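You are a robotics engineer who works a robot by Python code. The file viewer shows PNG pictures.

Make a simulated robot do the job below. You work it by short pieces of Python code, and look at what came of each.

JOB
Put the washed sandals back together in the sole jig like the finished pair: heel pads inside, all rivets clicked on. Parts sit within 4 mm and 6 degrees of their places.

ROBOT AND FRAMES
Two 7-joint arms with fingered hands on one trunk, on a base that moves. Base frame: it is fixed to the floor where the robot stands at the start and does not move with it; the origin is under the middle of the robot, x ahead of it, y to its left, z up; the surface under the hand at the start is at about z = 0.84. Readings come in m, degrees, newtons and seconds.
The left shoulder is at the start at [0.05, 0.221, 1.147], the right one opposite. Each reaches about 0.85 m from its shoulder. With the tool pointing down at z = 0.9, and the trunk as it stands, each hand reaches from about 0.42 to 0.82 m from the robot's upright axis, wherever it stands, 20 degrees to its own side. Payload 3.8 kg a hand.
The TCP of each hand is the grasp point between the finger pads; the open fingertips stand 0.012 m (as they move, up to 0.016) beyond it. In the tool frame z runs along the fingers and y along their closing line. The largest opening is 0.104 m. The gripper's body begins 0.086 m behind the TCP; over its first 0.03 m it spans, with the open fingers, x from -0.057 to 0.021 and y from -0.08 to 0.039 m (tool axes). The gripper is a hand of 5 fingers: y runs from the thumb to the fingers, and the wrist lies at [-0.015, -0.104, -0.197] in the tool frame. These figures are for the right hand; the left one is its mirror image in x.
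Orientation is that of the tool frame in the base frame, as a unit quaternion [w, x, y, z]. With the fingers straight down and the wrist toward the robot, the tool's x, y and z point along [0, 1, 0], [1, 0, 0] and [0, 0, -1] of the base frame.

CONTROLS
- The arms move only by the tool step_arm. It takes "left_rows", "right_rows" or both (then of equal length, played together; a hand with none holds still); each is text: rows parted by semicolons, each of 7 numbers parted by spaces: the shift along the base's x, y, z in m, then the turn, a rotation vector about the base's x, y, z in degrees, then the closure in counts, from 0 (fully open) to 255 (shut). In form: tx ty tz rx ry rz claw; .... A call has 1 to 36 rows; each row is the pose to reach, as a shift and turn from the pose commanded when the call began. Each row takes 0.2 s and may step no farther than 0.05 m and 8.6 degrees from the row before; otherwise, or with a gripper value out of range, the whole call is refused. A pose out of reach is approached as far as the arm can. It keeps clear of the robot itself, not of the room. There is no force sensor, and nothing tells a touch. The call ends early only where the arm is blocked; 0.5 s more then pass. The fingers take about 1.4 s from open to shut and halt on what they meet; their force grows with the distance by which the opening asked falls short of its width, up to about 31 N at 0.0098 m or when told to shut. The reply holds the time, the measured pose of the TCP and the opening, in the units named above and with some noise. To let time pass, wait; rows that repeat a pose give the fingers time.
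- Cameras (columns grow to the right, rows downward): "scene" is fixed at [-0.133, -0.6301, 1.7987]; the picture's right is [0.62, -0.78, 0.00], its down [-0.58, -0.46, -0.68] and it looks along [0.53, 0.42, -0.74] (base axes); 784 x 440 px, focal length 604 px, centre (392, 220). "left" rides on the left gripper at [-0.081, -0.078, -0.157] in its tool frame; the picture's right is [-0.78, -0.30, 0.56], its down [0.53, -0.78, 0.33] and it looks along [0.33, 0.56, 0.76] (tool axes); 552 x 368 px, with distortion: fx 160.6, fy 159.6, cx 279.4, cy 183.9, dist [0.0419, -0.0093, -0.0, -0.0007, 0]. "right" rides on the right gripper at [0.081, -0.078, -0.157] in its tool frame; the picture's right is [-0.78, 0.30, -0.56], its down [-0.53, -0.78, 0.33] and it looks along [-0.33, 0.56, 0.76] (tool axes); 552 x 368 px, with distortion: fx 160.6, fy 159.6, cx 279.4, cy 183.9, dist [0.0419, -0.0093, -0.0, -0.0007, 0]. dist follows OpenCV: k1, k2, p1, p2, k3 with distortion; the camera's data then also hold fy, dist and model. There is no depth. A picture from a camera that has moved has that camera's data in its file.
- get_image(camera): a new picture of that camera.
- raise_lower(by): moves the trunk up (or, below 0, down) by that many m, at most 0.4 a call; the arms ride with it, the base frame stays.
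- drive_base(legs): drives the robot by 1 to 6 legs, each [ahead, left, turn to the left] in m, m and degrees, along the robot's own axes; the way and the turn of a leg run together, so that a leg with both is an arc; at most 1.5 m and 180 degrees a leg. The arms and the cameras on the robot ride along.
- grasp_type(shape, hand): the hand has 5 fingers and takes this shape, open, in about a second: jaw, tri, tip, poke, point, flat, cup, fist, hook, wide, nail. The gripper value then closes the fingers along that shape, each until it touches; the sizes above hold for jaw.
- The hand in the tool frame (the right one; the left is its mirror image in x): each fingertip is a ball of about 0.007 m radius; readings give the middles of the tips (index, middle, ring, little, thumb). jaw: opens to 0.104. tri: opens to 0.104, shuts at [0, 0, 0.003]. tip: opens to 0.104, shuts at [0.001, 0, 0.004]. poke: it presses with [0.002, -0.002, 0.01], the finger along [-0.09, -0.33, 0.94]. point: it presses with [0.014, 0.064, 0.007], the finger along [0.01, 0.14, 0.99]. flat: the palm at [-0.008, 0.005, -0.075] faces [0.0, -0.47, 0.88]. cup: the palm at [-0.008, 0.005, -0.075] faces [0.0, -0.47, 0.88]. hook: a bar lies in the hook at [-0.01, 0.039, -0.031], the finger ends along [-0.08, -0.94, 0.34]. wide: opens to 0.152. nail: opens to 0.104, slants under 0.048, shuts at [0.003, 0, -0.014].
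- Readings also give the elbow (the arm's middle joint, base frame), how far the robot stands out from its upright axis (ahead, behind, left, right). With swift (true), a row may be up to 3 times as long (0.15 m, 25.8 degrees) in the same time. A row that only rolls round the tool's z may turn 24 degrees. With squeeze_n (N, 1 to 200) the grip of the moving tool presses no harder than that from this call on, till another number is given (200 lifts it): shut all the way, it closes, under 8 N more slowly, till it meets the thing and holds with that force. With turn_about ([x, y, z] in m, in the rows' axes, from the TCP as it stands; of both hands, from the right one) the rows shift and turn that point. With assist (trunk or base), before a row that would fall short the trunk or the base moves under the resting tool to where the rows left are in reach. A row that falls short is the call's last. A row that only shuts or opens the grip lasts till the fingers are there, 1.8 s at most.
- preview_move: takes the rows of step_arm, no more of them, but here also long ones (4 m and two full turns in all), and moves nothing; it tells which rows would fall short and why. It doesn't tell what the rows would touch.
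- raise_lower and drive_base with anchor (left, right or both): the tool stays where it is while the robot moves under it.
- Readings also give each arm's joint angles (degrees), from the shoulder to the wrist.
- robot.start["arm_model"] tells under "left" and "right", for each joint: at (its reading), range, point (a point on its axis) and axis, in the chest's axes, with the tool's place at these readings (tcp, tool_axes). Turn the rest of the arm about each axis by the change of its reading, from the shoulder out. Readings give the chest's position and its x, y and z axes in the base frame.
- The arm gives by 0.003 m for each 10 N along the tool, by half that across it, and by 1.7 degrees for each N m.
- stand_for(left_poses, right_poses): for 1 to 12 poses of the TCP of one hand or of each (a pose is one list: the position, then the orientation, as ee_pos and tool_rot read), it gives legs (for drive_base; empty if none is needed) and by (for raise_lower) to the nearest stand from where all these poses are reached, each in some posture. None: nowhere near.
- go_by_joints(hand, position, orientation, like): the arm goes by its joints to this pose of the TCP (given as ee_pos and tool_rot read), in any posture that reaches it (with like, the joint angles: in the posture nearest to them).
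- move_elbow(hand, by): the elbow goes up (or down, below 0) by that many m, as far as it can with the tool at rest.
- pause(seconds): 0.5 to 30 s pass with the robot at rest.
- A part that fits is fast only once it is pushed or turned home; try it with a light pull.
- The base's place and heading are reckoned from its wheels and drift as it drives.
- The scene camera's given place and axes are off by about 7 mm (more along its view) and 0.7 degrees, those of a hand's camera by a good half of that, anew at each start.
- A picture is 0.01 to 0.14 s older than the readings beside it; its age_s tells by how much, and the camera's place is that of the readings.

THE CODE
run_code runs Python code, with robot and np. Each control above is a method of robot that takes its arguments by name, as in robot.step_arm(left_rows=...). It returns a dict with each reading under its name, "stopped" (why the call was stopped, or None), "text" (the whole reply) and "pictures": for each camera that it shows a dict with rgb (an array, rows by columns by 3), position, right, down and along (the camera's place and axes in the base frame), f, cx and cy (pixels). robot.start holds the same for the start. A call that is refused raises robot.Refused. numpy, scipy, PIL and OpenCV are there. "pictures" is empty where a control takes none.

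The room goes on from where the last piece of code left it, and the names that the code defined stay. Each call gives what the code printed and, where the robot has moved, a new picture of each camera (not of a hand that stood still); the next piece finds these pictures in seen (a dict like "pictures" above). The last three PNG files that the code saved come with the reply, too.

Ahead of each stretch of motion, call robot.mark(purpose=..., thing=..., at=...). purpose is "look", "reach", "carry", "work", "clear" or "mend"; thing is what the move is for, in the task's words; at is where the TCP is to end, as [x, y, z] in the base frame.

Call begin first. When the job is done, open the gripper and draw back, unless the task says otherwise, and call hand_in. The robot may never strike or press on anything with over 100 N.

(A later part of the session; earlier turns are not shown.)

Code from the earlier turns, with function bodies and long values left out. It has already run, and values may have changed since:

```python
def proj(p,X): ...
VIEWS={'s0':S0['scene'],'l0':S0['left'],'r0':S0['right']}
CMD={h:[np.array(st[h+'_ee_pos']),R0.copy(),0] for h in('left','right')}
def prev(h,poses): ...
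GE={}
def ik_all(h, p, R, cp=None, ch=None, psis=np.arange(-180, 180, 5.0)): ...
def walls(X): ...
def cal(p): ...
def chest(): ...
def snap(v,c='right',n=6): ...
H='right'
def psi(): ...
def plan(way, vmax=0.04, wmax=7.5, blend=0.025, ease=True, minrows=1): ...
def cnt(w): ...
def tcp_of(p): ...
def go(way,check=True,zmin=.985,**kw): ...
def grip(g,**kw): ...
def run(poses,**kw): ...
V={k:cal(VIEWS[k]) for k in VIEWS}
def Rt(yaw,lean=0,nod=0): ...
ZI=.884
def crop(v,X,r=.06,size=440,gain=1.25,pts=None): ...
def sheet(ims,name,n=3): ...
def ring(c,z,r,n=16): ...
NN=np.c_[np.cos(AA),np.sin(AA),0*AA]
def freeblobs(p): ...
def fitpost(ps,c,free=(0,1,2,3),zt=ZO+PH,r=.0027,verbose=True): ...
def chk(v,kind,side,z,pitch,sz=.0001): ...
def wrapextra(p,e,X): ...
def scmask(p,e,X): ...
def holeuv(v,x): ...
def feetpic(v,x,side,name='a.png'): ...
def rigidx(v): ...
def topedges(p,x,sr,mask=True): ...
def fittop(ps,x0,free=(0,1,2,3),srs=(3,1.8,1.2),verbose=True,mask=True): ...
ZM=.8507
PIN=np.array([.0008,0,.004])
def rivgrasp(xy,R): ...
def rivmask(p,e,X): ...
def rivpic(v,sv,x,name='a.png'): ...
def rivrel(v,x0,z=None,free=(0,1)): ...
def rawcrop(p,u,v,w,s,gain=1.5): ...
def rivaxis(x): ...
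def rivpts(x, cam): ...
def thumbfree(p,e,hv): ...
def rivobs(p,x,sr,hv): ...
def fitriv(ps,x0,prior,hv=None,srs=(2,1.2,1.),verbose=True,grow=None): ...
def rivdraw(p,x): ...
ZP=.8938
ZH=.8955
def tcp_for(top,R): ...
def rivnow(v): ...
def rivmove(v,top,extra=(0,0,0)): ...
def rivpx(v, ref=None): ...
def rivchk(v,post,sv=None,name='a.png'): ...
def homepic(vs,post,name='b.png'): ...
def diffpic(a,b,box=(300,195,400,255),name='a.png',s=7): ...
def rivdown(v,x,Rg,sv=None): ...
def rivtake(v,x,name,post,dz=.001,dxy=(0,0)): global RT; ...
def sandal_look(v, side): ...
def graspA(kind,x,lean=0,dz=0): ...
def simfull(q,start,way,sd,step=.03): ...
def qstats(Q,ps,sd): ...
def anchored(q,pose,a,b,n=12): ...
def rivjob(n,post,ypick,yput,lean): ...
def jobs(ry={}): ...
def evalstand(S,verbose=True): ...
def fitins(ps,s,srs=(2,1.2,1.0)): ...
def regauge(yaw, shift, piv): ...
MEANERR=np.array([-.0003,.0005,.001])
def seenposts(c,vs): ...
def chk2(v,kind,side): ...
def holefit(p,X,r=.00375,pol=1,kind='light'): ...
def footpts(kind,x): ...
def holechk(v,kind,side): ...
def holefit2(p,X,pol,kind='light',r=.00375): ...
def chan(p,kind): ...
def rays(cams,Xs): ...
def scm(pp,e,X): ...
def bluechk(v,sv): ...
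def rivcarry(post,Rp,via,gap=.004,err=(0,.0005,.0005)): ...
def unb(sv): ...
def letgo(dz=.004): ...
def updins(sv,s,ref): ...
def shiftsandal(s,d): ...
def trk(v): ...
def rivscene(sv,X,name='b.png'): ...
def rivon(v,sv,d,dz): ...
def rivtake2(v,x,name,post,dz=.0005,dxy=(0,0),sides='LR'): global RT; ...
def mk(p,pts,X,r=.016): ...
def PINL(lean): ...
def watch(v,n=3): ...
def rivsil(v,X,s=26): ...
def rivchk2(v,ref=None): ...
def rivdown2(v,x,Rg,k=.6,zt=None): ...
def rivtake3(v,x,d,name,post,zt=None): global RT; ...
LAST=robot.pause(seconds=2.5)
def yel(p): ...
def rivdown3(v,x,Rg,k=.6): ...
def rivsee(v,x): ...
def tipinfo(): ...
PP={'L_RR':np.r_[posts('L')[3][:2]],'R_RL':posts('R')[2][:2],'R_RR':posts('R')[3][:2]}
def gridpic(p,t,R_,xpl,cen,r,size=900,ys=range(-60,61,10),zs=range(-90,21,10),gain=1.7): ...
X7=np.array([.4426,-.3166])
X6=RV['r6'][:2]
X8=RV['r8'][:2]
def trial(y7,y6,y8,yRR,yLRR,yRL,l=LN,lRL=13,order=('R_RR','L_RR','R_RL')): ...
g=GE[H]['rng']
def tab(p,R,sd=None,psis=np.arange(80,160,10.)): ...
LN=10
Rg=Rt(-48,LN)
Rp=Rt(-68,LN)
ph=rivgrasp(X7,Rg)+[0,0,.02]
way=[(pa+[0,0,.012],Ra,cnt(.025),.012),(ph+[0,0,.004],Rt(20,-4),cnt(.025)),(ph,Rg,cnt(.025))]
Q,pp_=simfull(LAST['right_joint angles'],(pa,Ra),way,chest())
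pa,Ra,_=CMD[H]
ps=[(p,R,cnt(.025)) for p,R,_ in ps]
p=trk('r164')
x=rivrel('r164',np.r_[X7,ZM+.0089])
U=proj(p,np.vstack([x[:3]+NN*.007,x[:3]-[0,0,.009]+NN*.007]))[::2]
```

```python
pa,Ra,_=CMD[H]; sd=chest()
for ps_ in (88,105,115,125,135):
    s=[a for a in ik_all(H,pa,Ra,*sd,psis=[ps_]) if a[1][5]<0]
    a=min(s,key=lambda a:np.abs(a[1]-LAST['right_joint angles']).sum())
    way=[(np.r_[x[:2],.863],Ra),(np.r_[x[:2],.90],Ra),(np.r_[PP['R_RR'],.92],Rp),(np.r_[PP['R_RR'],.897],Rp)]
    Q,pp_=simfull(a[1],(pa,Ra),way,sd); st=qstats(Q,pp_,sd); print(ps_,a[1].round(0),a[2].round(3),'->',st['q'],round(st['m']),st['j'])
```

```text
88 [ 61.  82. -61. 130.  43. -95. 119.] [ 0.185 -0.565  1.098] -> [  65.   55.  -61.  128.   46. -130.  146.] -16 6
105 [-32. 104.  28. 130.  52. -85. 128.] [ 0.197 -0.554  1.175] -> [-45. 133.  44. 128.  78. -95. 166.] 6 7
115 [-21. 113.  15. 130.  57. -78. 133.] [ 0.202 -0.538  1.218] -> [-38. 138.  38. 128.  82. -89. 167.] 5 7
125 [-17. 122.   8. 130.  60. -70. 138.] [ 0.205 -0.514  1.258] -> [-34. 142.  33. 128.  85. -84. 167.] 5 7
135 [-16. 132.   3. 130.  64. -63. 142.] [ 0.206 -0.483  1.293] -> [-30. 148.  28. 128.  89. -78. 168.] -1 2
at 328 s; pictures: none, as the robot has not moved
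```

```python
for nm,(P0,R0x) in dict(now=(pa,Ra),mid=(np.array([.41,-.27,.91]),Rt(-58,10)),post=(np.r_[PP['R_RR'],.9],Rp)).items():
    print(nm)
    for a in ik_all(H,P0,R0x,*sd,psis=np.arange(70,125,5.)):
        if a[1][5]<0 and a[1][0]>20: print('  ',a[0],a[1].round(0),a[2].round(3))
```

```text
now
   70.0 [  21.   68.  -15.  130.   32. -105.  106.] [ 0.169 -0.552  1.018]
   75.0 [  25.   72.  -21.  130.   35. -102.  110.] [ 0.174 -0.558  1.04 ]
   80.0 [  33.   76.  -30.  130.   39. -100.  113.] [ 0.179 -0.562  1.062]
   85.0 [ 47.  80. -45. 130.  42. -97. 117.] [ 0.183 -0.565  1.085]
   90.0 [ 74.  83. -74. 130.  45. -94. 120.] [ 0.187 -0.565  1.107]
   95.0 [ 111.   82. -112.  130.   47.  -91.  123.] [ 0.191 -0.564  1.13 ]
   100.0 [ 135.   80. -138.  130.   50.  -88.  126.] [ 0.194 -0.56   1.153]
mid
   85.0 [  80.   71.  -75.  132.   50. -113.  135.] [ 0.232 -0.527  1.095]
   90.0 [  95.   71.  -90.  132.   54. -109.  138.] [ 0.234 -0.527  1.118]
   95.0 [ 109.   71. -105.  132.   57. -106.  140.] [ 0.236 -0.525  1.141]
   100.0 [ 122.   69. -119.  132.   60. -102.  143.] [ 0.237 -0.522  1.164]
   105.0 [ 132.   66. -130.  132.   63.  -98.  145.] [ 0.237 -0.516  1.187]
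   110.0 [ 140.   63. -139.  132.   66.  -94.  147.] [ 0.236 -0.509  1.209]
   115.0 [ 146.   59. -146.  132.   68.  -90.  148.] [ 0.234 -0.5    1.231]
post
   95.0 [ 104.   58. -102.  128.   65. -114.  159.] [ 0.276 -0.475  1.137]
   100.0 [ 112.   57. -111.  128.   68. -110.  161.] [ 0.276 -0.471  1.159]
   105.0 [ 120.   55. -119.  128.   71. -106.  163.] [ 0.276 -0.465  1.182]
   110.0 [ 127.   52. -126.  128.   74. -102.  164.] [ 0.274 -0.458  1.204]
   115.0 [ 133.   50. -132.  128.   77.  -98.  165.] [ 0.271 -0.449  1.225]
   120.0 [ 138.   46. -137.  128.   80.  -94.  166.] [ 0.268 -0.439  1.245]
at 328 s; pictures: none, as the robot has not moved
```

```python
robot.mark(purpose='mend',thing='dropped rivet',at=np.round(rivgrasp(x,Rg),3).tolist())
r=robot.move_elbow(hand='right',by=.04); LAST.update({k:v for k,v in r.items() if k!='pictures'}); print(r['stopped'],r['t'],r['right_ee_pos'],r['right_elbow'],r['right_joint angles'],psi())
print(CMD[H][0])
snap('r165',n=10); p=trk('r165'); x=rivrel('r165',x)
```

```text
None 329.4 [0.4411, -0.3167, 0.882] [0.1925, -0.5628, 1.1373] [121.5, 81.6, -123.3, 130.3, 48.2, -90.4, 123.9] 96.7
[ 0.44149833 -0.31759195  0.88330031]
r165 [0, 34] ['pR_FR', 'r6'] [-1.  -0.2 -0.7  0.1 -0.1  1. ] tcp [ 0.4414 -0.3157  0.8828] fk [ 0.4411 -0.3167  0.882 ]
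med 0.14  [-0.0392  0.    ]
top [ 0.4434 -0.3123  0.8596  0.007 ] [24] med 0.11
rivet top in tool [-0.2 -1.3 23.4] px [264.26 218.99] tips [[0.6, 19.3, 3.7], [0.8, -20.9, 3.6]] tcp z 0.8828
at 329 s; pictures: scene
```

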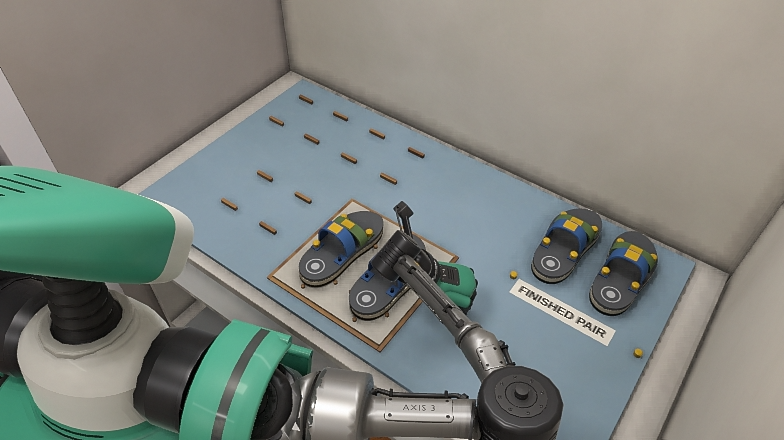

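```python
def rivdownP(v,x,Rg,k=.7,cz=.8620):
    p=V[v]; pg=rivgrasp(x,Rg); e=tcp_of(p)[0]-CMD[H][0]; print('err',(e*1e3).round(1),'meanerr',MEANERR)
    c=pg-k*e; c[2]=cz; g=CMD[H][2]
    go([(c+[0,0,.008],Rg,g,.012),(c,Rg,g,.006)],check=False); tipinfo(); return rivseeP(v+'d',x)
def rivseeP(v,x):
    snap(v,n=10); p=trk(v); x=rivrel(v,x); t,Rr=tcp_of(p); d=x[:3]-t-Rr@PIN; side=Rr[:,0]*[1,1,0]; side/=np.linalg.norm(side)
    print('rivet - pinch point',(d*1e3).round(1),'across',round(d@side*1e3,1),'along',round(d@Rr[:,1]*1e3,1),'tcp over mat',round((t[2]-ZM)*1e3,1))
    U=proj(p,np.vstack([x[:3]+NN*.007,x[:3]-[0,0,.009]+NN*.007]))[::2]
    sheet([crop(p,x[:3]-[0,0,.004],r=.022,size=576,gain=1.4,pts=U),rawcrop(p,272,214,24,12,1.3),rawcrop(V[REFD],272,214,24,12,1.3)],'a.png',3); return x,d
print([k for k in V if k.endswith('d')])
REFD=[k for k in V if k.endswith('d') and k.startswith('r11')][0]
for k in [k for k in V if k.endswith('d') and k[0]=='r' and (V[k]['rot'].T@[0,0,-1.])[0]<-.1]:
    t,Rr=tcp_of(V[k]); print(k,end=' '); rivrel(k,np.r_[t+Rr@PIN][:3])
x,d=rivdownP('r165',x,Rg)
```

```text
['r87d', 'r114d', 'r120d', 'r128d', 'r148d', 'r154d']
r87d top [ 0.7716 -0.1319  0.8596  0.007 ] [28] med 0.14
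rivet top in tool [0.5 0.6 5.1] px [272.33 214.41] tips [[0.3, 19.9, 4.0], [0.2, -19.7, 3.4]] tcp z 0.8646
r114d top [ 0.5728 -0.2328  0.8596  0.007 ] [28] med 0.24
rivet top in tool [0.8 0.3 5.4] px [271.89 214.61] tips [[0.3, 20.6, 3.8], [0.1, -19.7, 2.8]] tcp z 0.8648
r120d top [ 0.6251 -0.1428  0.8596  0.007 ] [28] med 0.19
rivet top in tool [-0.2  1.3  3.9] px [273.65 214.  ] tips [[0.1, 19.0, 3.9], [0.0, -20.2, 3.2]] tcp z 0.8634
err [-0.1  1.8 -0.5] meanerr [-0.0003  0.0005  0.001 ]
t 330.6 stop None pos [ 0.4401 -0.3146  0.8643] err [-2.2 -0.   2.3] rot [-0.19  0.09 -0.01] w 0.0258 psi 98.3 elbow [0.1984, -0.5586, 1.1342] q [118.6, 80.1, -124.0, 129.4, 46.2, -88.4, 126.4]
w 25.8 gap 24.6 [[0.6, 19.3, 3.7], [0.0, -19.3, 3.2]]
r165d [0, 35] ['pR_FR', 'r6'] [-1.   0.6 -0.1 -1.5  0.1  1.3] tcp [ 0.4401 -0.3128  0.8643] fk [ 0.4401 -0.3146  0.8643]
med 0.164  [-0.0392  0.    ]
top [ 0.4438 -0.3125  0.8596  0.007 ] [28] med 0.16
rivet top in tool [2.1 2.3 5.1] px [271.67 212.47] tips [[0.6, 19.3, 3.7], [0.0, -19.3, 3.2]] tcp z 0.8643
rivet - pinch point [ 2.6 -0.7 -0.9] across 1.5 along 2.3 tcp over mat 13.6
at 331 s; pictures: scene, right, a.png
```

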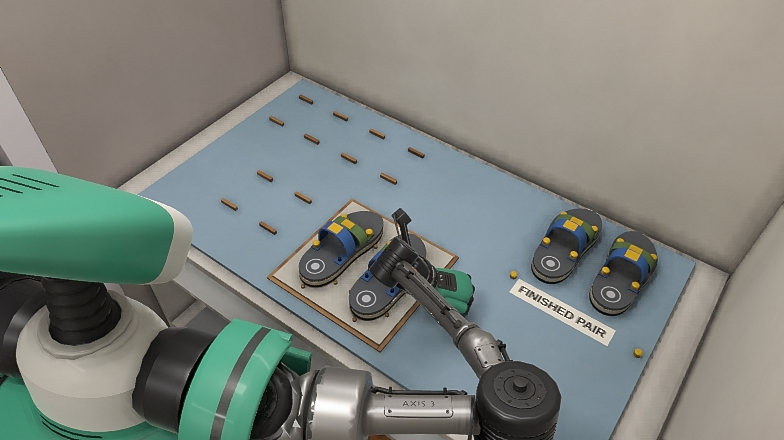

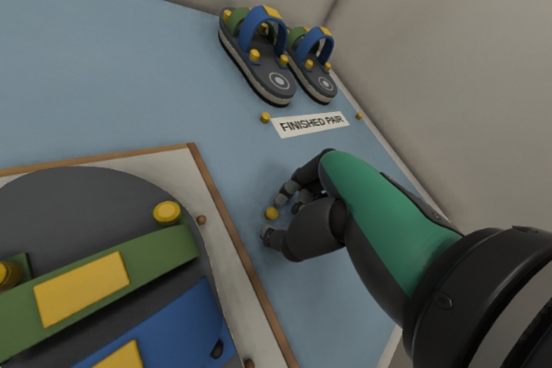

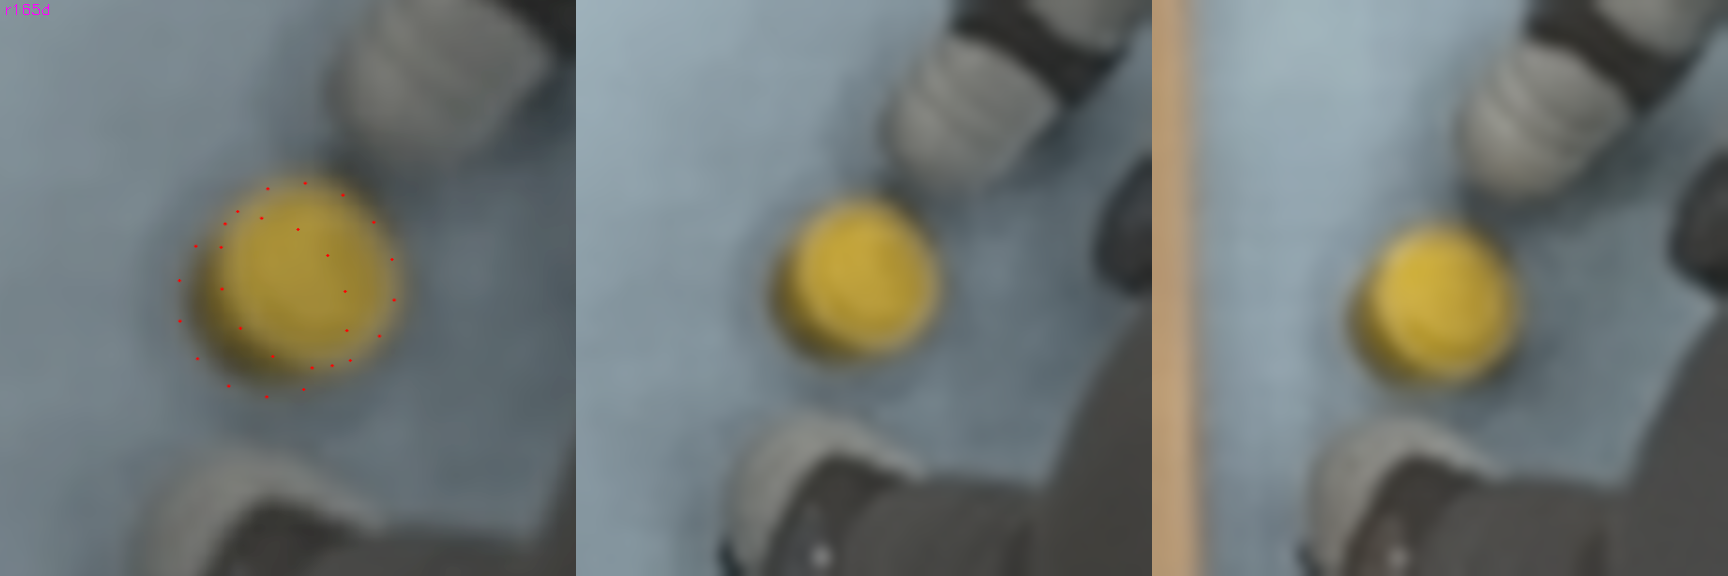

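```python
pa,Ra,ga=CMD[H]
r=run([(pa+[.0021,-.0006,0],Ra,ga)]); tipinfo()
x,d=rivseeP('r166',x)
```

```text
t 331.1 stop None pos [ 0.4423 -0.3147  0.8642] err [-2.1  0.5  2.2] rot [0.16 0.11 0.12] w 0.0262 psi 98.2 elbow [0.1984, -0.5586, 1.1342] q [118.6, 80.2, -123.8, 129.0, 46.4, -88.0, 126.1]
w 26.2 gap 26.6 [[0.6, 19.3, 3.7], [-0.5, -21.3, 3.1]]
r166 [0, 33] ['pR_FR', 'r6'] [-0.1  0.4 -1.3 -2.3  0.2  2.5] tcp [ 0.4414 -0.3125  0.864 ] fk [ 0.4423 -0.3147  0.8642]
med 0.154  [-0.0392  0.    ]
top [ 0.444  -0.3124  0.8596  0.007 ] [28] med 0.17
rivet top in tool [1.1 1.7 4.7] px [272.39 213.24] tips [[0.6, 19.3, 3.7], [-0.5, -21.3, 3.1]] tcp z 0.864
rivet - pinch point [ 1.5 -1.  -0.6] across 0.5 along 1.7 tcp over mat 13.3
at 331 s; pictures: scene, a.png
```

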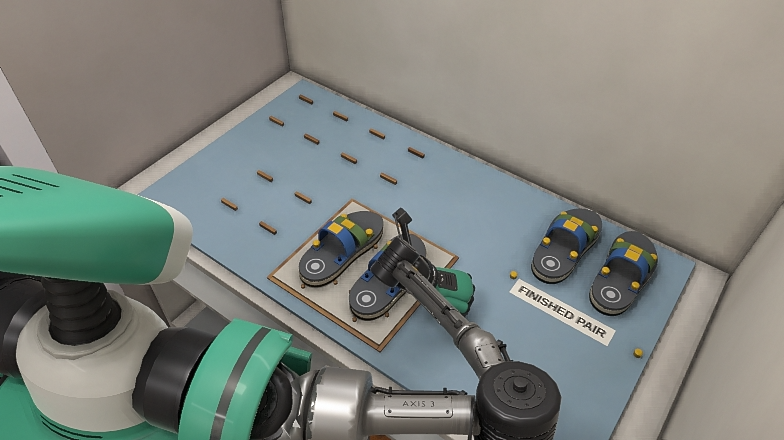

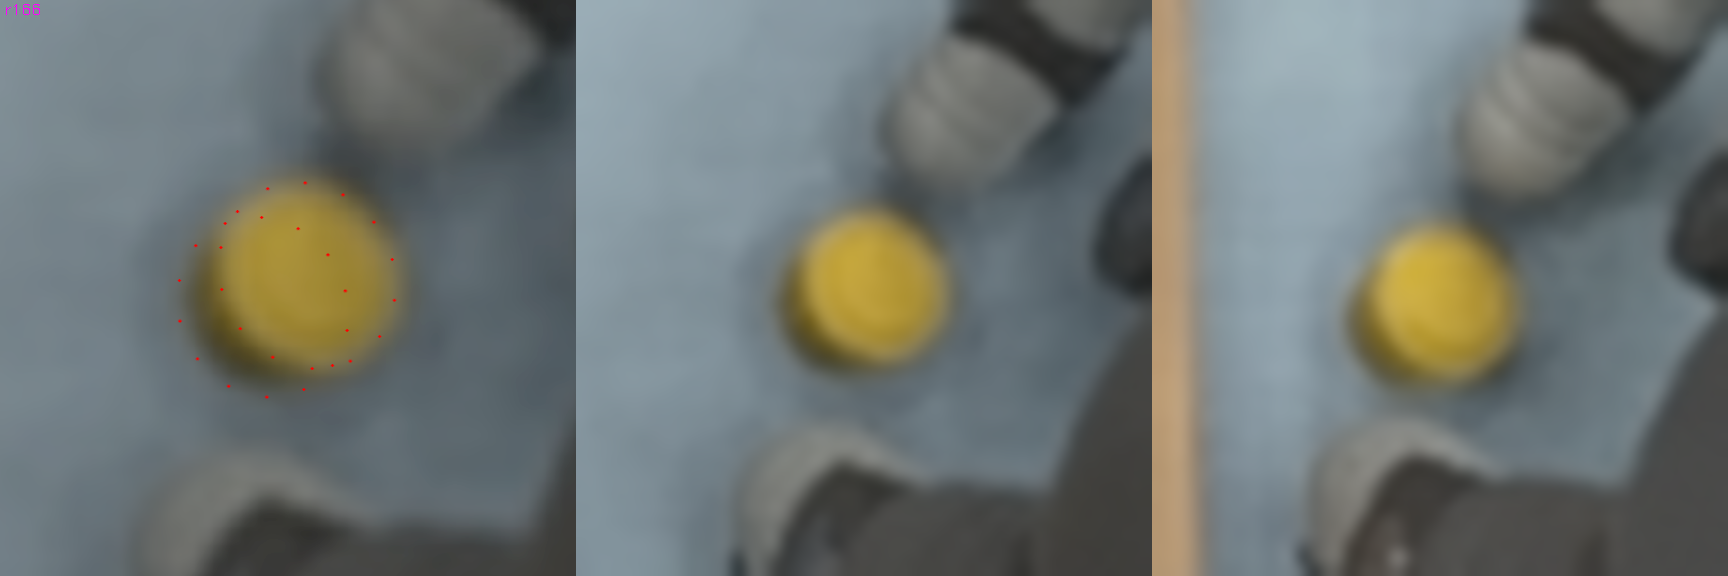

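```python
pa,Ra,ga=CMD[H]
r=run([(pa+[.0009,-.0006,-.0004],Ra,cnt(.021))],squeeze_n=10); tipinfo()
r=grip(255,squeeze_n=5); tipinfo()
snap('r167',n=8); p=trk('r167'); x=rivrel('r167',x); t,Rr=tcp_of(p); RT=(x[:3]-t)@Rr
pa,Ra,_=CMD[H]; run([(pa+[0,0,.004],Ra,255),(pa+[0,0,.008],Ra,255)]); tipinfo()
snap('r167u',n=8); p=trk('r167u'); t,Rr=tcp_of(p); X=t+Rr@RT; x1=rivrel('r167u',X,X[2])
print(rivpx('r167'),rivpx('r167u'),rivpx('r115'),rivpx('r115u'))
sheet([rawcrop(V[k],272,214,20,12,1.4) for k in ['r167','r167u','r115u','r121u']],'a.png',4)
```

```text
t 331.8 stop None pos [ 0.4437 -0.315   0.8618] err [-1.6  0.8  0.2] rot [0.16 0.11 0.12] w 0.024 psi 98.3 elbow [0.1984, -0.5586, 1.1342] q [118.4, 80.2, -123.9, 128.9, 46.3, -87.8, 126.1]
w 24.0 gap 11.5 [[1.1, 12.7, 2.8], [0.6, -12.8, 1.7]]
t 332.5 stop None pos [ 0.4439 -0.3151  0.8621] err [-1.4  0.7  0.5] rot [0.06 0.07 0.12] w 0.0196 psi 98.3 elbow [0.1984, -0.5586, 1.1342] q [118.4, 80.1, -123.9, 128.9, 46.1, -87.9, 126.2]
w 19.6 gap 11.0 [[2.5, 11.8, 1.9], [0.6, -13.1, 1.6]]
r167 [0, 33] ['pR_FR', 'r6'] [-1.5  0.1 -1.3 -2.3 -0.7  2.1] tcp [ 0.443  -0.3132  0.8628] fk [ 0.4439 -0.3151  0.8621]
med 0.199  [-0.0392  0.    ]
top [ 0.444  -0.3124  0.8596  0.007 ] [19] med 0.07
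rivet top in tool [0.7 0.1 3.4] px [272.86 214.48] tips [[2.5, 11.8, 1.9], [0.6, -13.1, 1.6]] tcp z 0.8628
t 333.4 stop None pos [ 0.4433 -0.3157  0.8705] err [-2.   0.1  0.9] rot [-0.16 -0.02  0.1 ] w 0.0148 psi 97.6 elbow [0.1968, -0.5592, 1.1379] q [119.0, 80.8, -123.0, 129.2, 46.9, -88.8, 125.0]
w 14.8 gap 11.0 [[2.5, 11.8, 1.9], [0.6, -13.1, 1.6]]
r167u [0, 32] ['pR_FR', 'r6'] [-0.3 -0.1 -0.8 -0.6 -0.7  0.7] tcp [ 0.4435 -0.3148  0.8706] fk [ 0.4433 -0.3157  0.8705]
med 0.129  [-0.0392  0.    ]
top [ 0.4443 -0.3132  0.8674  0.007 ] [19] med 0.09
rivet top in tool [ 1.1 -0.7  3.4] px [272.36 214.95] tips [[2.5, 11.8, 1.9], [0.6, -13.1, 1.6]] tcp z 0.8706
[272.34 213.62  83.01] [272.03 213.9   81.06] [271.87 214.9   89.73] [272.7  214.43  80.56]
at 333 s; pictures: scene, right, a.png
```

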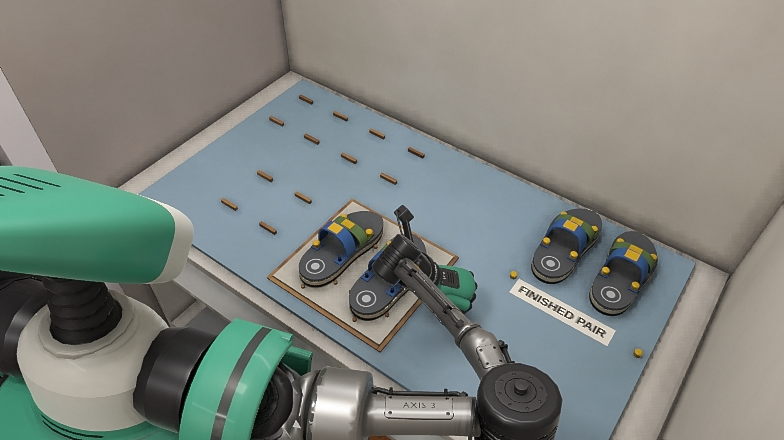

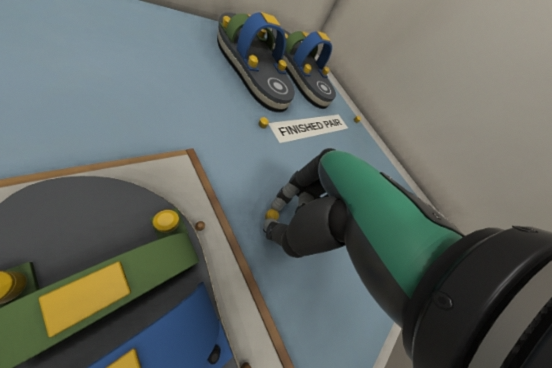

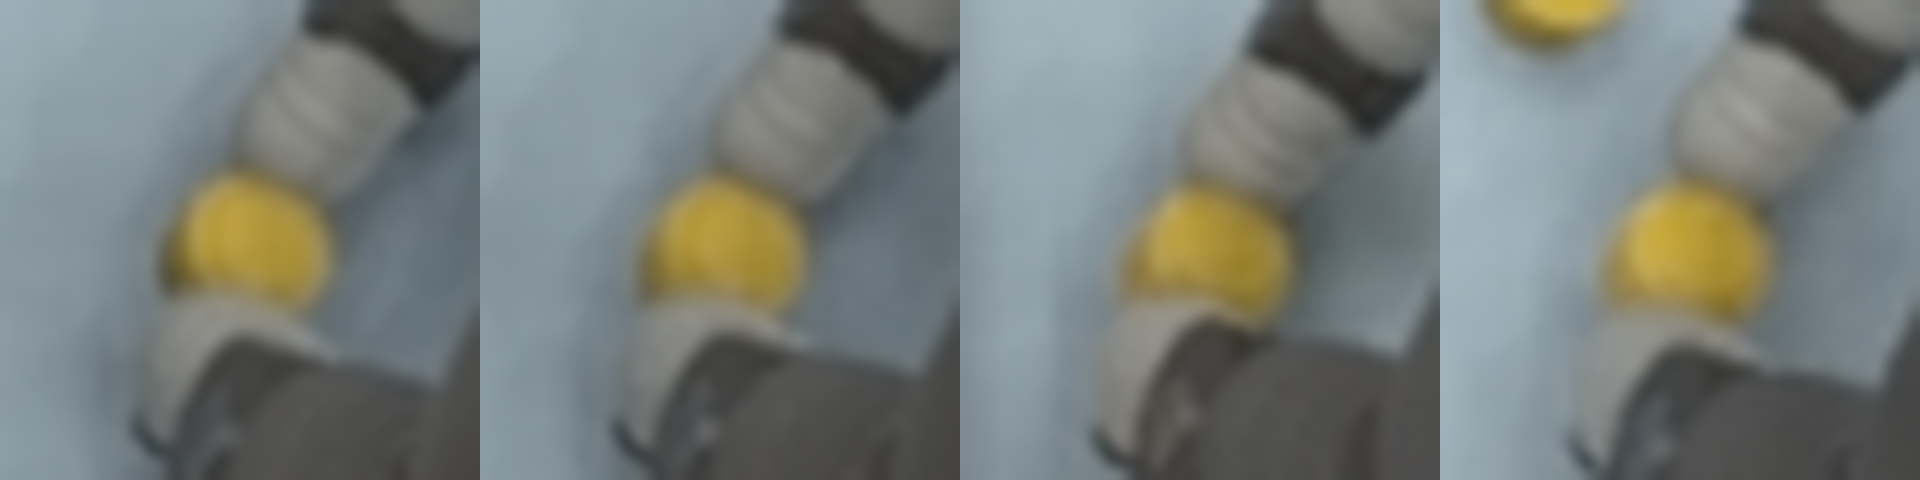

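```python
RT=np.array([.0009,-.0004,.0036])
for k in ['r164','r165','r156','r158','r162']:
    for nm in ('R_RR','R_RL'):
        try: print(k,nm,end=' '); c=fitpost([V[k]],np.r_[PP[nm],ZI],free=(0,1),zt=ZP,r=.003); print(c)
        except Exception as e: print('err',e)
ims=[crop(V[k],np.r_[PP['R_RR'],ZP],r=.02,size=500,gain=1.6,pts=proj(V[k],np.vstack([ring(PP['R_RR'],ZP,.003,10),ring(PP['R_RR'],ZI+.002,.003,10)]))) for k in ['r164','r165','r158']]
sheet(ims,'a.png',3)
```

```text
r164 R_RR post [ 0.3834 -0.2273  0.8938  0.003 ] d [0.4 0.2] [15] med 0.07
[ 0.38343548 -0.227326    0.8938      0.003     ]
r164 R_RL post [ 0.3794 -0.1686  0.8938  0.003 ] d [0. 0.] [0] med 0.0
[ 0.37939757 -0.16860289  0.8938      0.003     ]
r165 R_RR post [ 0.3833 -0.2277  0.8938  0.003 ] d [ 0.3 -0.1] [12] med 0.04
[ 0.38328355 -0.22765467  0.8938      0.003     ]
r165 R_RL post [ 0.3794 -0.1686  0.8938  0.003 ] d [0. 0.] [0] med 0.0
[ 0.37939757 -0.16860289  0.8938      0.003     ]
r156 R_RR post [ 0.3833 -0.2279  0.8938  0.003 ] d [ 0.3 -0.4] [15] med 0.1
[ 0.38327368 -0.2278821   0.8938      0.003     ]
r156 R_RL post [ 0.3792 -0.1691  0.8938  0.003 ] d [-0.2 -0.4] [15] med 0.18
[ 0.37920683 -0.16905022  0.8938      0.003     ]
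r158 R_RR post [ 0.3832 -0.2278  0.8938  0.003 ] d [ 0.2 -0.3] [15] med 0.22
[ 0.3831981  -0.22777716  0.8938      0.003     ]
r158 R_RL post [ 0.3792 -0.1691  0.8938  0.003 ] d [-0.2 -0.5] [15] med 0.21
[ 0.37919881 -0.16913676  0.8938      0.003     ]
r162 R_RR post [ 0.3829 -0.2282  0.8938  0.003 ] d [-0.1 -0.7] [13] med 0.18
[ 0.382926   -0.22824348  0.8938      0.003     ]
r162 R_RL post [ 0.3791 -0.1691  0.8938  0.003 ] d [-0.3 -0.5] [15] med 0.21
[ 0.37914623 -0.16913262  0.8938      0.003     ]
at 333 s; pictures: a.png
```

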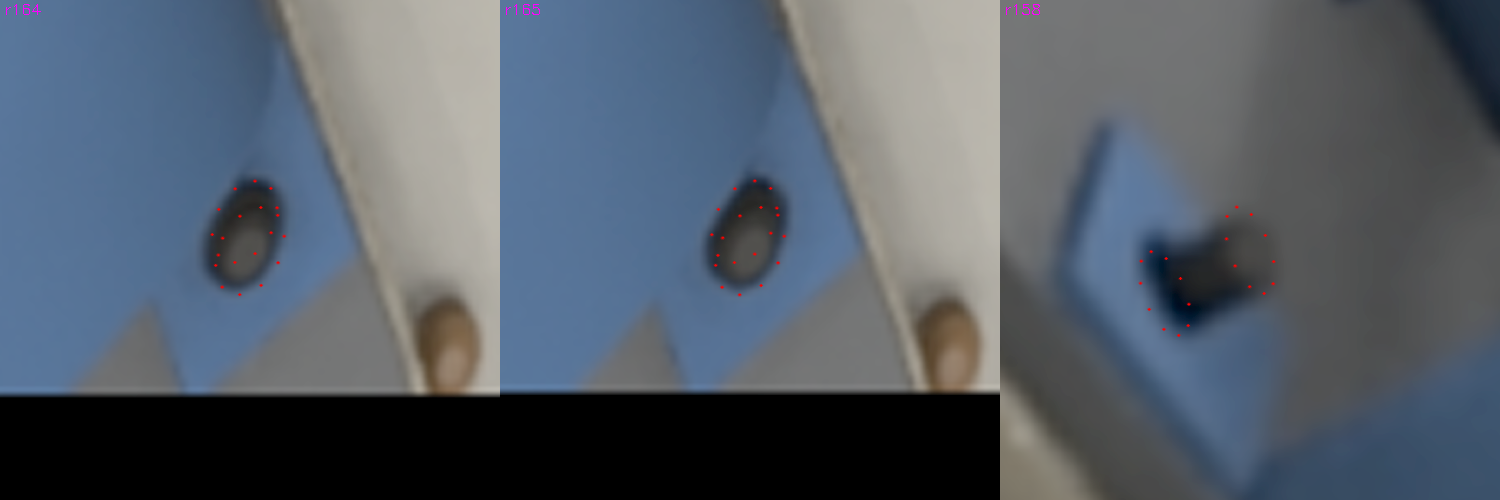

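```python
PP['R_RR']=np.array([.3833,-.2277]); PP['R_RL']=np.array([.3792,-.1691]); post=PP['R_RR']
Rp=Rt(-67,10); pa,Ra,_=CMD[H]
pw=tcp_for([*post,ZP+.009+.0045],Rp)-np.array([-.0003,.001,.0003])
robot.mark(purpose='carry',thing='rivet',at=np.round(pw,3).tolist())
way=[(np.array([.425,-.307,.898]),Rt(-52,10),255,.02),(np.array([.381,-.275,.914]),Rt(-62,10),255,.024),(pw+[-.003,-.008,.003],Rp,255,.02),(pw,Rp,255,.008)]
Q,ps=simfull(LAST['right_joint angles'],(pa,Ra),way,chest()); print(qstats(Q,ps,chest())); print(len(plan(way)))
r=go(way,check=False); tipinfo()
X=rivchk2('r168'); snap('s112','scene'); V['s112']=cal(VIEWS['s112'])
```

```text
{'m': np.float64(6.1778390071472415), 'j': np.int64(6), 'ez': np.float64(1.137209719164565), 'ew': np.float64(0.16390714574084153), 'ww': np.float64(0.45278187870690545), 'dmax': np.float64(0.3177247559910053), 'dmin': np.float64(0.2916164108089383), 'q': array([ 118.,   57., -114.,  130.,   71., -109.,  160.])}
9
t 335.6 stop None pos [ 0.3809 -0.2281  0.909 ] err [-1.5  1.6 -1.4] rot [ 0.07 -0.06  0.16] w 0.0134 psi 100.6 elbow [0.2752, -0.477, 1.1652] q [115.4, 57.9, -111.6, 130.0, 69.5, -109.9, 159.8]
w 13.4 gap 11.5 [[0.8, 12.3, 3.6], [0.6, -13.1, 1.6]]
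r168 rigid top - post [-0.8  0.4 10.9] px [271.82 214.09  74.36] w 0.0134 tips [[0.8, 12.3, 3.6], [0.6, -13.1, 1.6]] tcp [ 0.3812 -0.2282  0.9098]
at 336 s; pictures: scene, right, a.png
```

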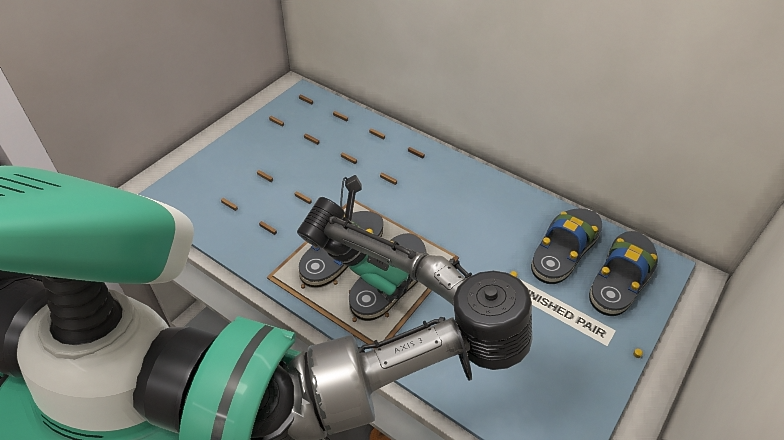

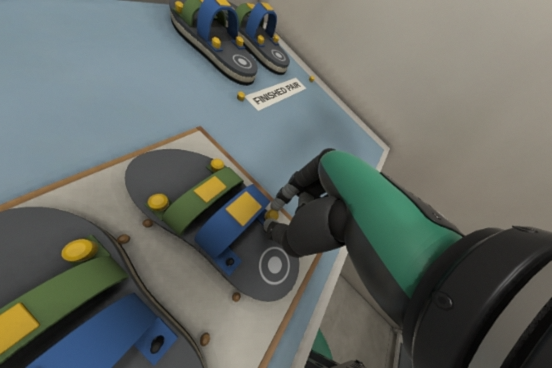

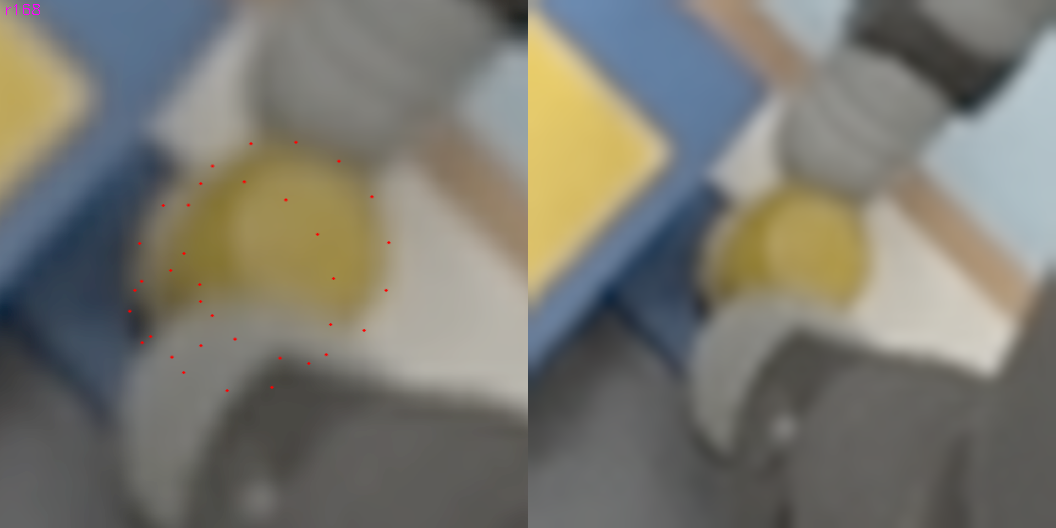

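```python
sheet([rawcrop(V[k],272,214,14,16,1.2) for k in ['r167u','r168','r116','r123']],'a.png',4)
```

```text
at 336 s; pictures: a.png
```

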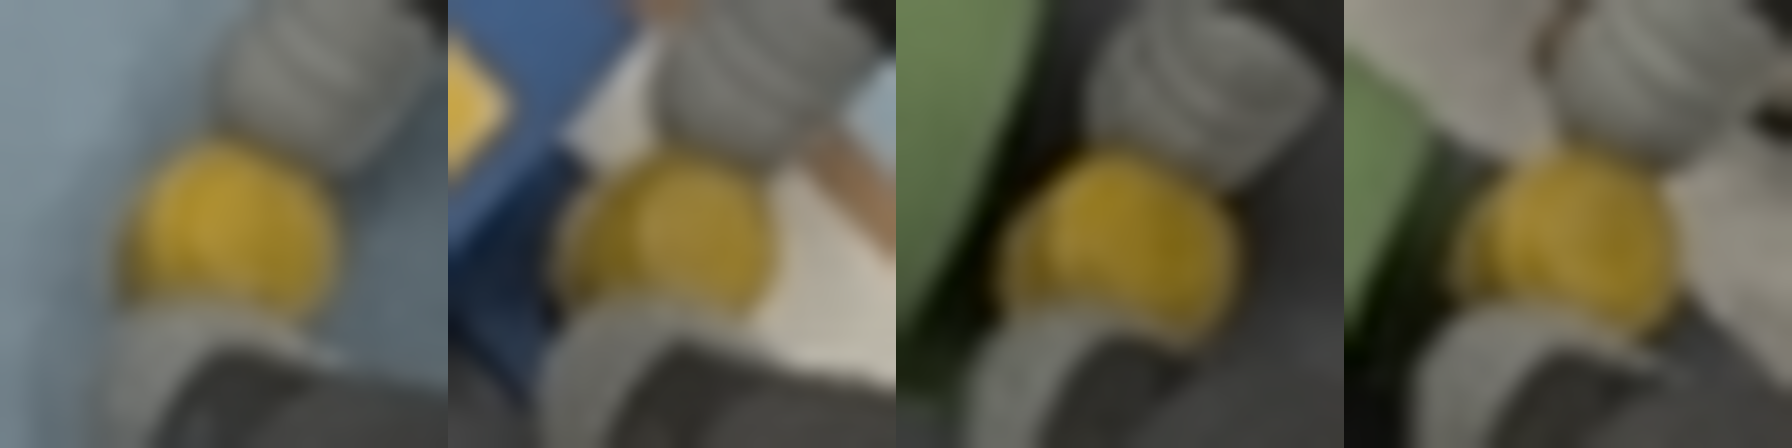

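```python
RT=np.array([.001,-.0006,.0043]); X=rivnow('r168'); print(((X-np.r_[post,ZH])*1e3).round(1))
pa,Ra,_=CMD[H]; d=np.r_[(post-X[:2])*.8,0]
robot.mark(purpose='carry',thing='rivet',at=np.round(pa+d-[0,0,.006],3).tolist())
r=run([(pa+d-[0,0,.002],Ra,255),(pa+d-[0,0,.0058],Ra,255)]); tipinfo()
X=rivchk2('r169','r168'); snap('s113','scene'); V['s113']=cal(VIEWS['s113'])
```

```text
[-0.7  0.7 10.2]
t 337.0 stop None pos [ 0.3838 -0.2308  0.9051] err [ 0.9 -0.6  0.5] rot [-0.06  0.03  0.16] w 0.0135 psi 100.6 elbow [0.2718, -0.4752, 1.1659] q [114.9, 58.1, -112.0, 129.9, 68.7, -109.4, 159.6]
w 13.5 gap 10.1 [[1.6, 10.8, 3.0], [0.8, -13.3, 2.3]]
r169 rigid top - post [-0.   0.4  5.4] px [270.28 213.7   79.31] w 0.0135 tips [[1.6, 10.8, 3.0], [0.8, -13.3, 2.3]] tcp [ 0.3819 -0.2285  0.905 ]
at 337 s; pictures: scene, right, a.png
```

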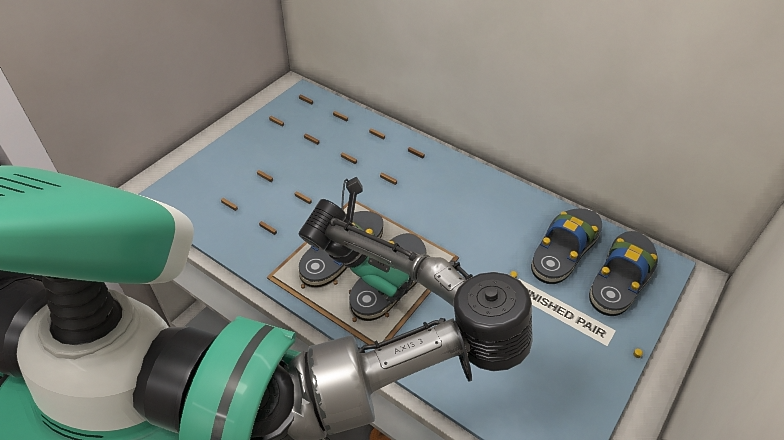

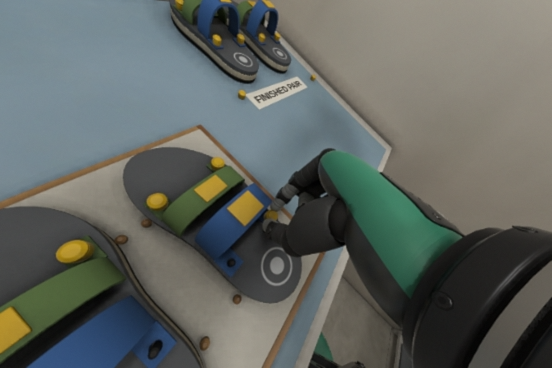

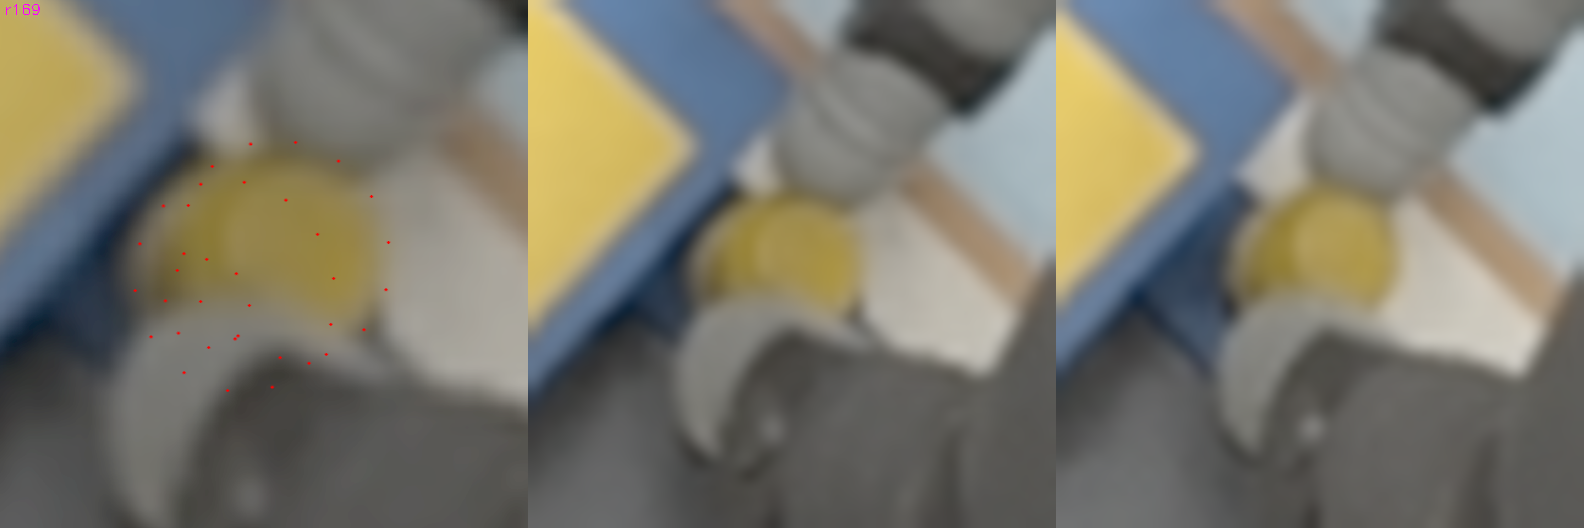

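```python
pa,Ra,_=CMD[H]; xt=np.array([.92,.39,0])
robot.mark(purpose='work',thing='rivet',at=np.round(pa-[0,0,.008],3).tolist())
r=run([(pa+xt*.0008-[0,0,.0012],Ra,255),(pa+xt*.0008-[0,0,.003],Ra,255)]); tipinfo()
X=rivchk2('r170','r168')
sheet([rawcrop(V[k],272,214,14,16,1.2) for k in ['r168','r169','r170','r124']],'b.png',4)
```

```text
t 338.0 stop None pos [ 0.3819 -0.23    0.903 ] err [-1.8 -0.1  1.4] rot [-0.06  0.03  0.16] w 0.0135 psi 101.8 elbow [0.2733, -0.4755, 1.1653] q [117.0, 57.5, -114.0, 130.1, 69.5, -108.6, 160.4]
w 13.5 gap 10.1 [[1.6, 10.8, 3.0], [0.8, -13.3, 2.3]]
r170 rigid top - post [-0.6  1.4  3.2] px [270.31 213.28  89.48] w 0.0135 tips [[1.6, 10.8, 3.0], [0.8, -13.3, 2.3]] tcp [ 0.3813 -0.2275  0.9028]
at 338 s; pictures: scene, a.png, b.png
```

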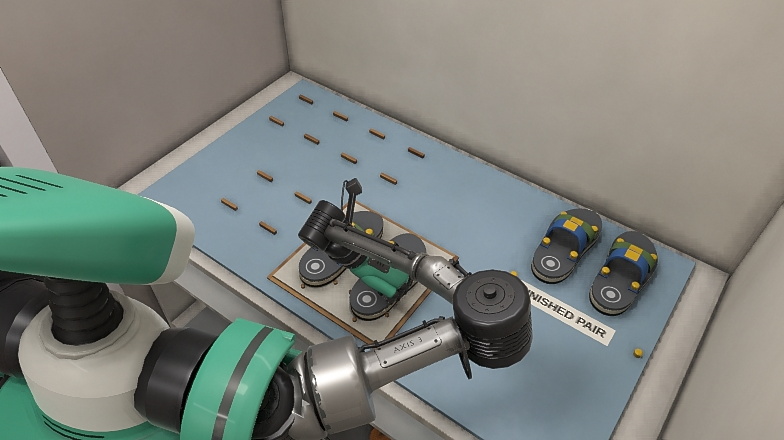

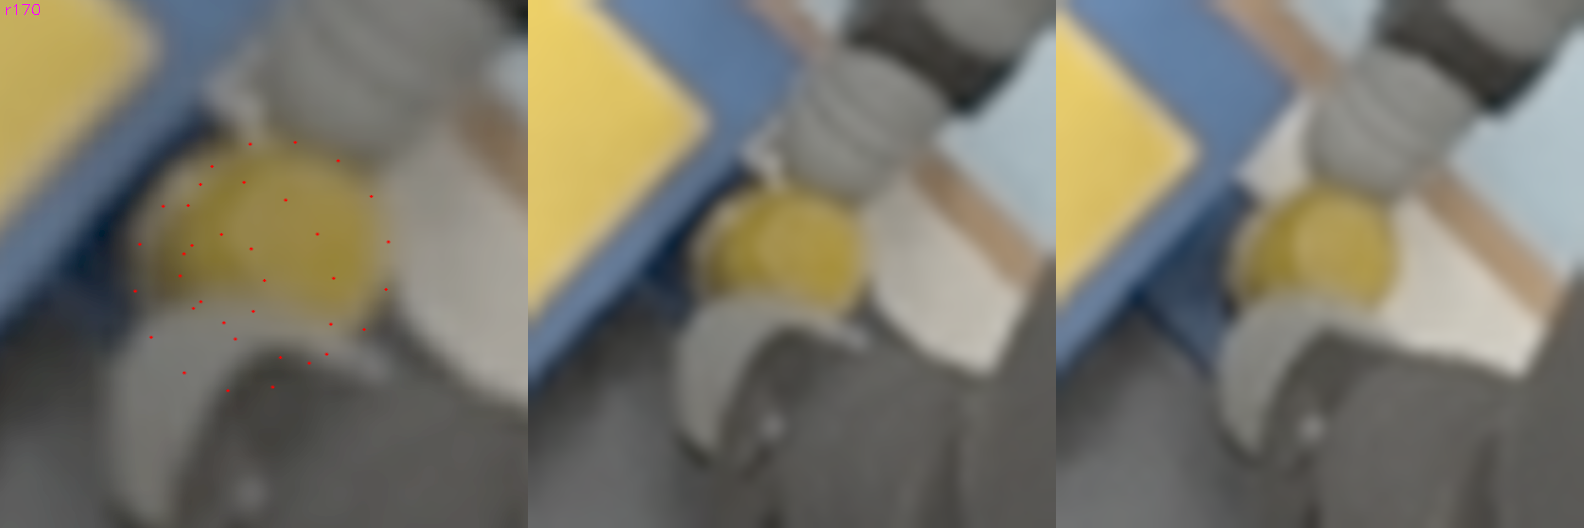

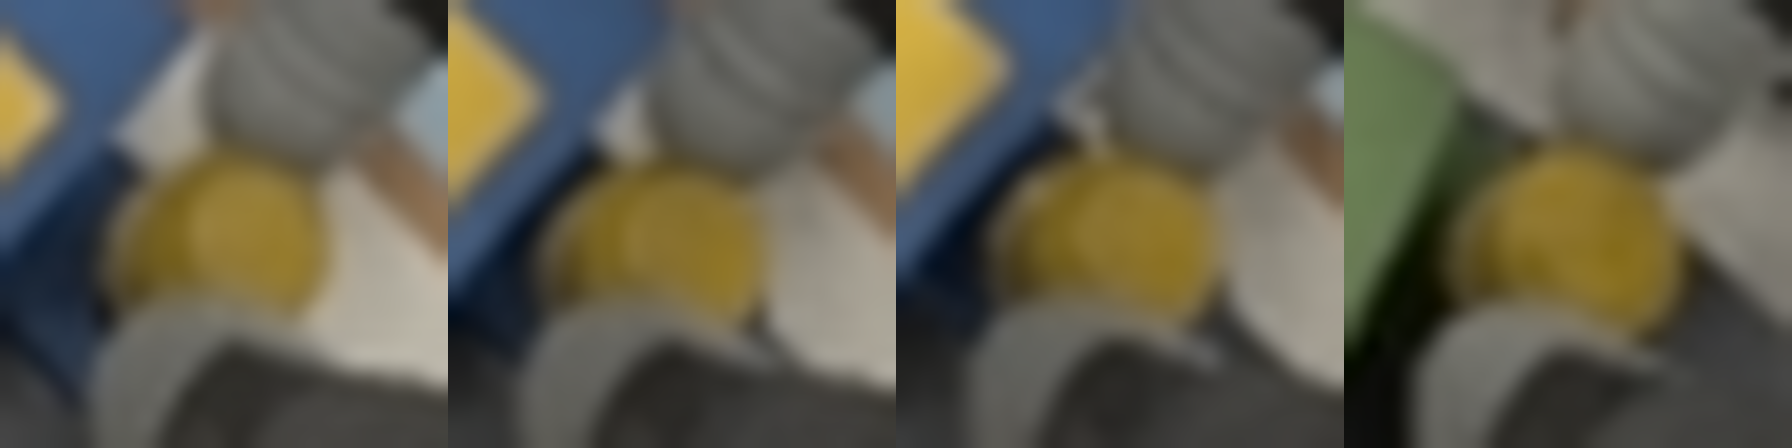

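```python
snap('s114','scene'); V['s114']=cal(VIEWS['s114'])
pa,Ra,_=CMD[H]; d=np.array([.0007,-.0009,0])
r=run([(pa+d-[0,0,.001],Ra,255),(pa+d-[0,0,.0032],Ra,255)],squeeze_n=12); tipinfo()
X=rivchk2('r171','r168')
sheet([rawcrop(V[k],272,214,14,16,1.2) for k in ['r170','r171','r125','r118']],'b.png',4)
```

```text
t 338.8 stop None pos [ 0.3837 -0.2304  0.9009] err [-0.7  0.4  2.5] rot [-0.06  0.03  0.16] w 0.0119 psi 101.8 elbow [0.2735, -0.4721, 1.1666] q [116.6, 57.6, -114.1, 129.8, 69.1, -108.3, 160.2]
w 11.9 gap 8.6 [[1.8, 9.5, 2.6], [0.1, -13.0, 3.2]]
r171 rigid top - post [-0.   0.8  1.2] px [270.42 212.92  92.46] w 0.0119 tips [[1.8, 9.5, 2.6], [0.1, -13.0, 3.2]] tcp [ 0.3819 -0.2281  0.9008]
at 339 s; pictures: scene, a.png, b.png
```

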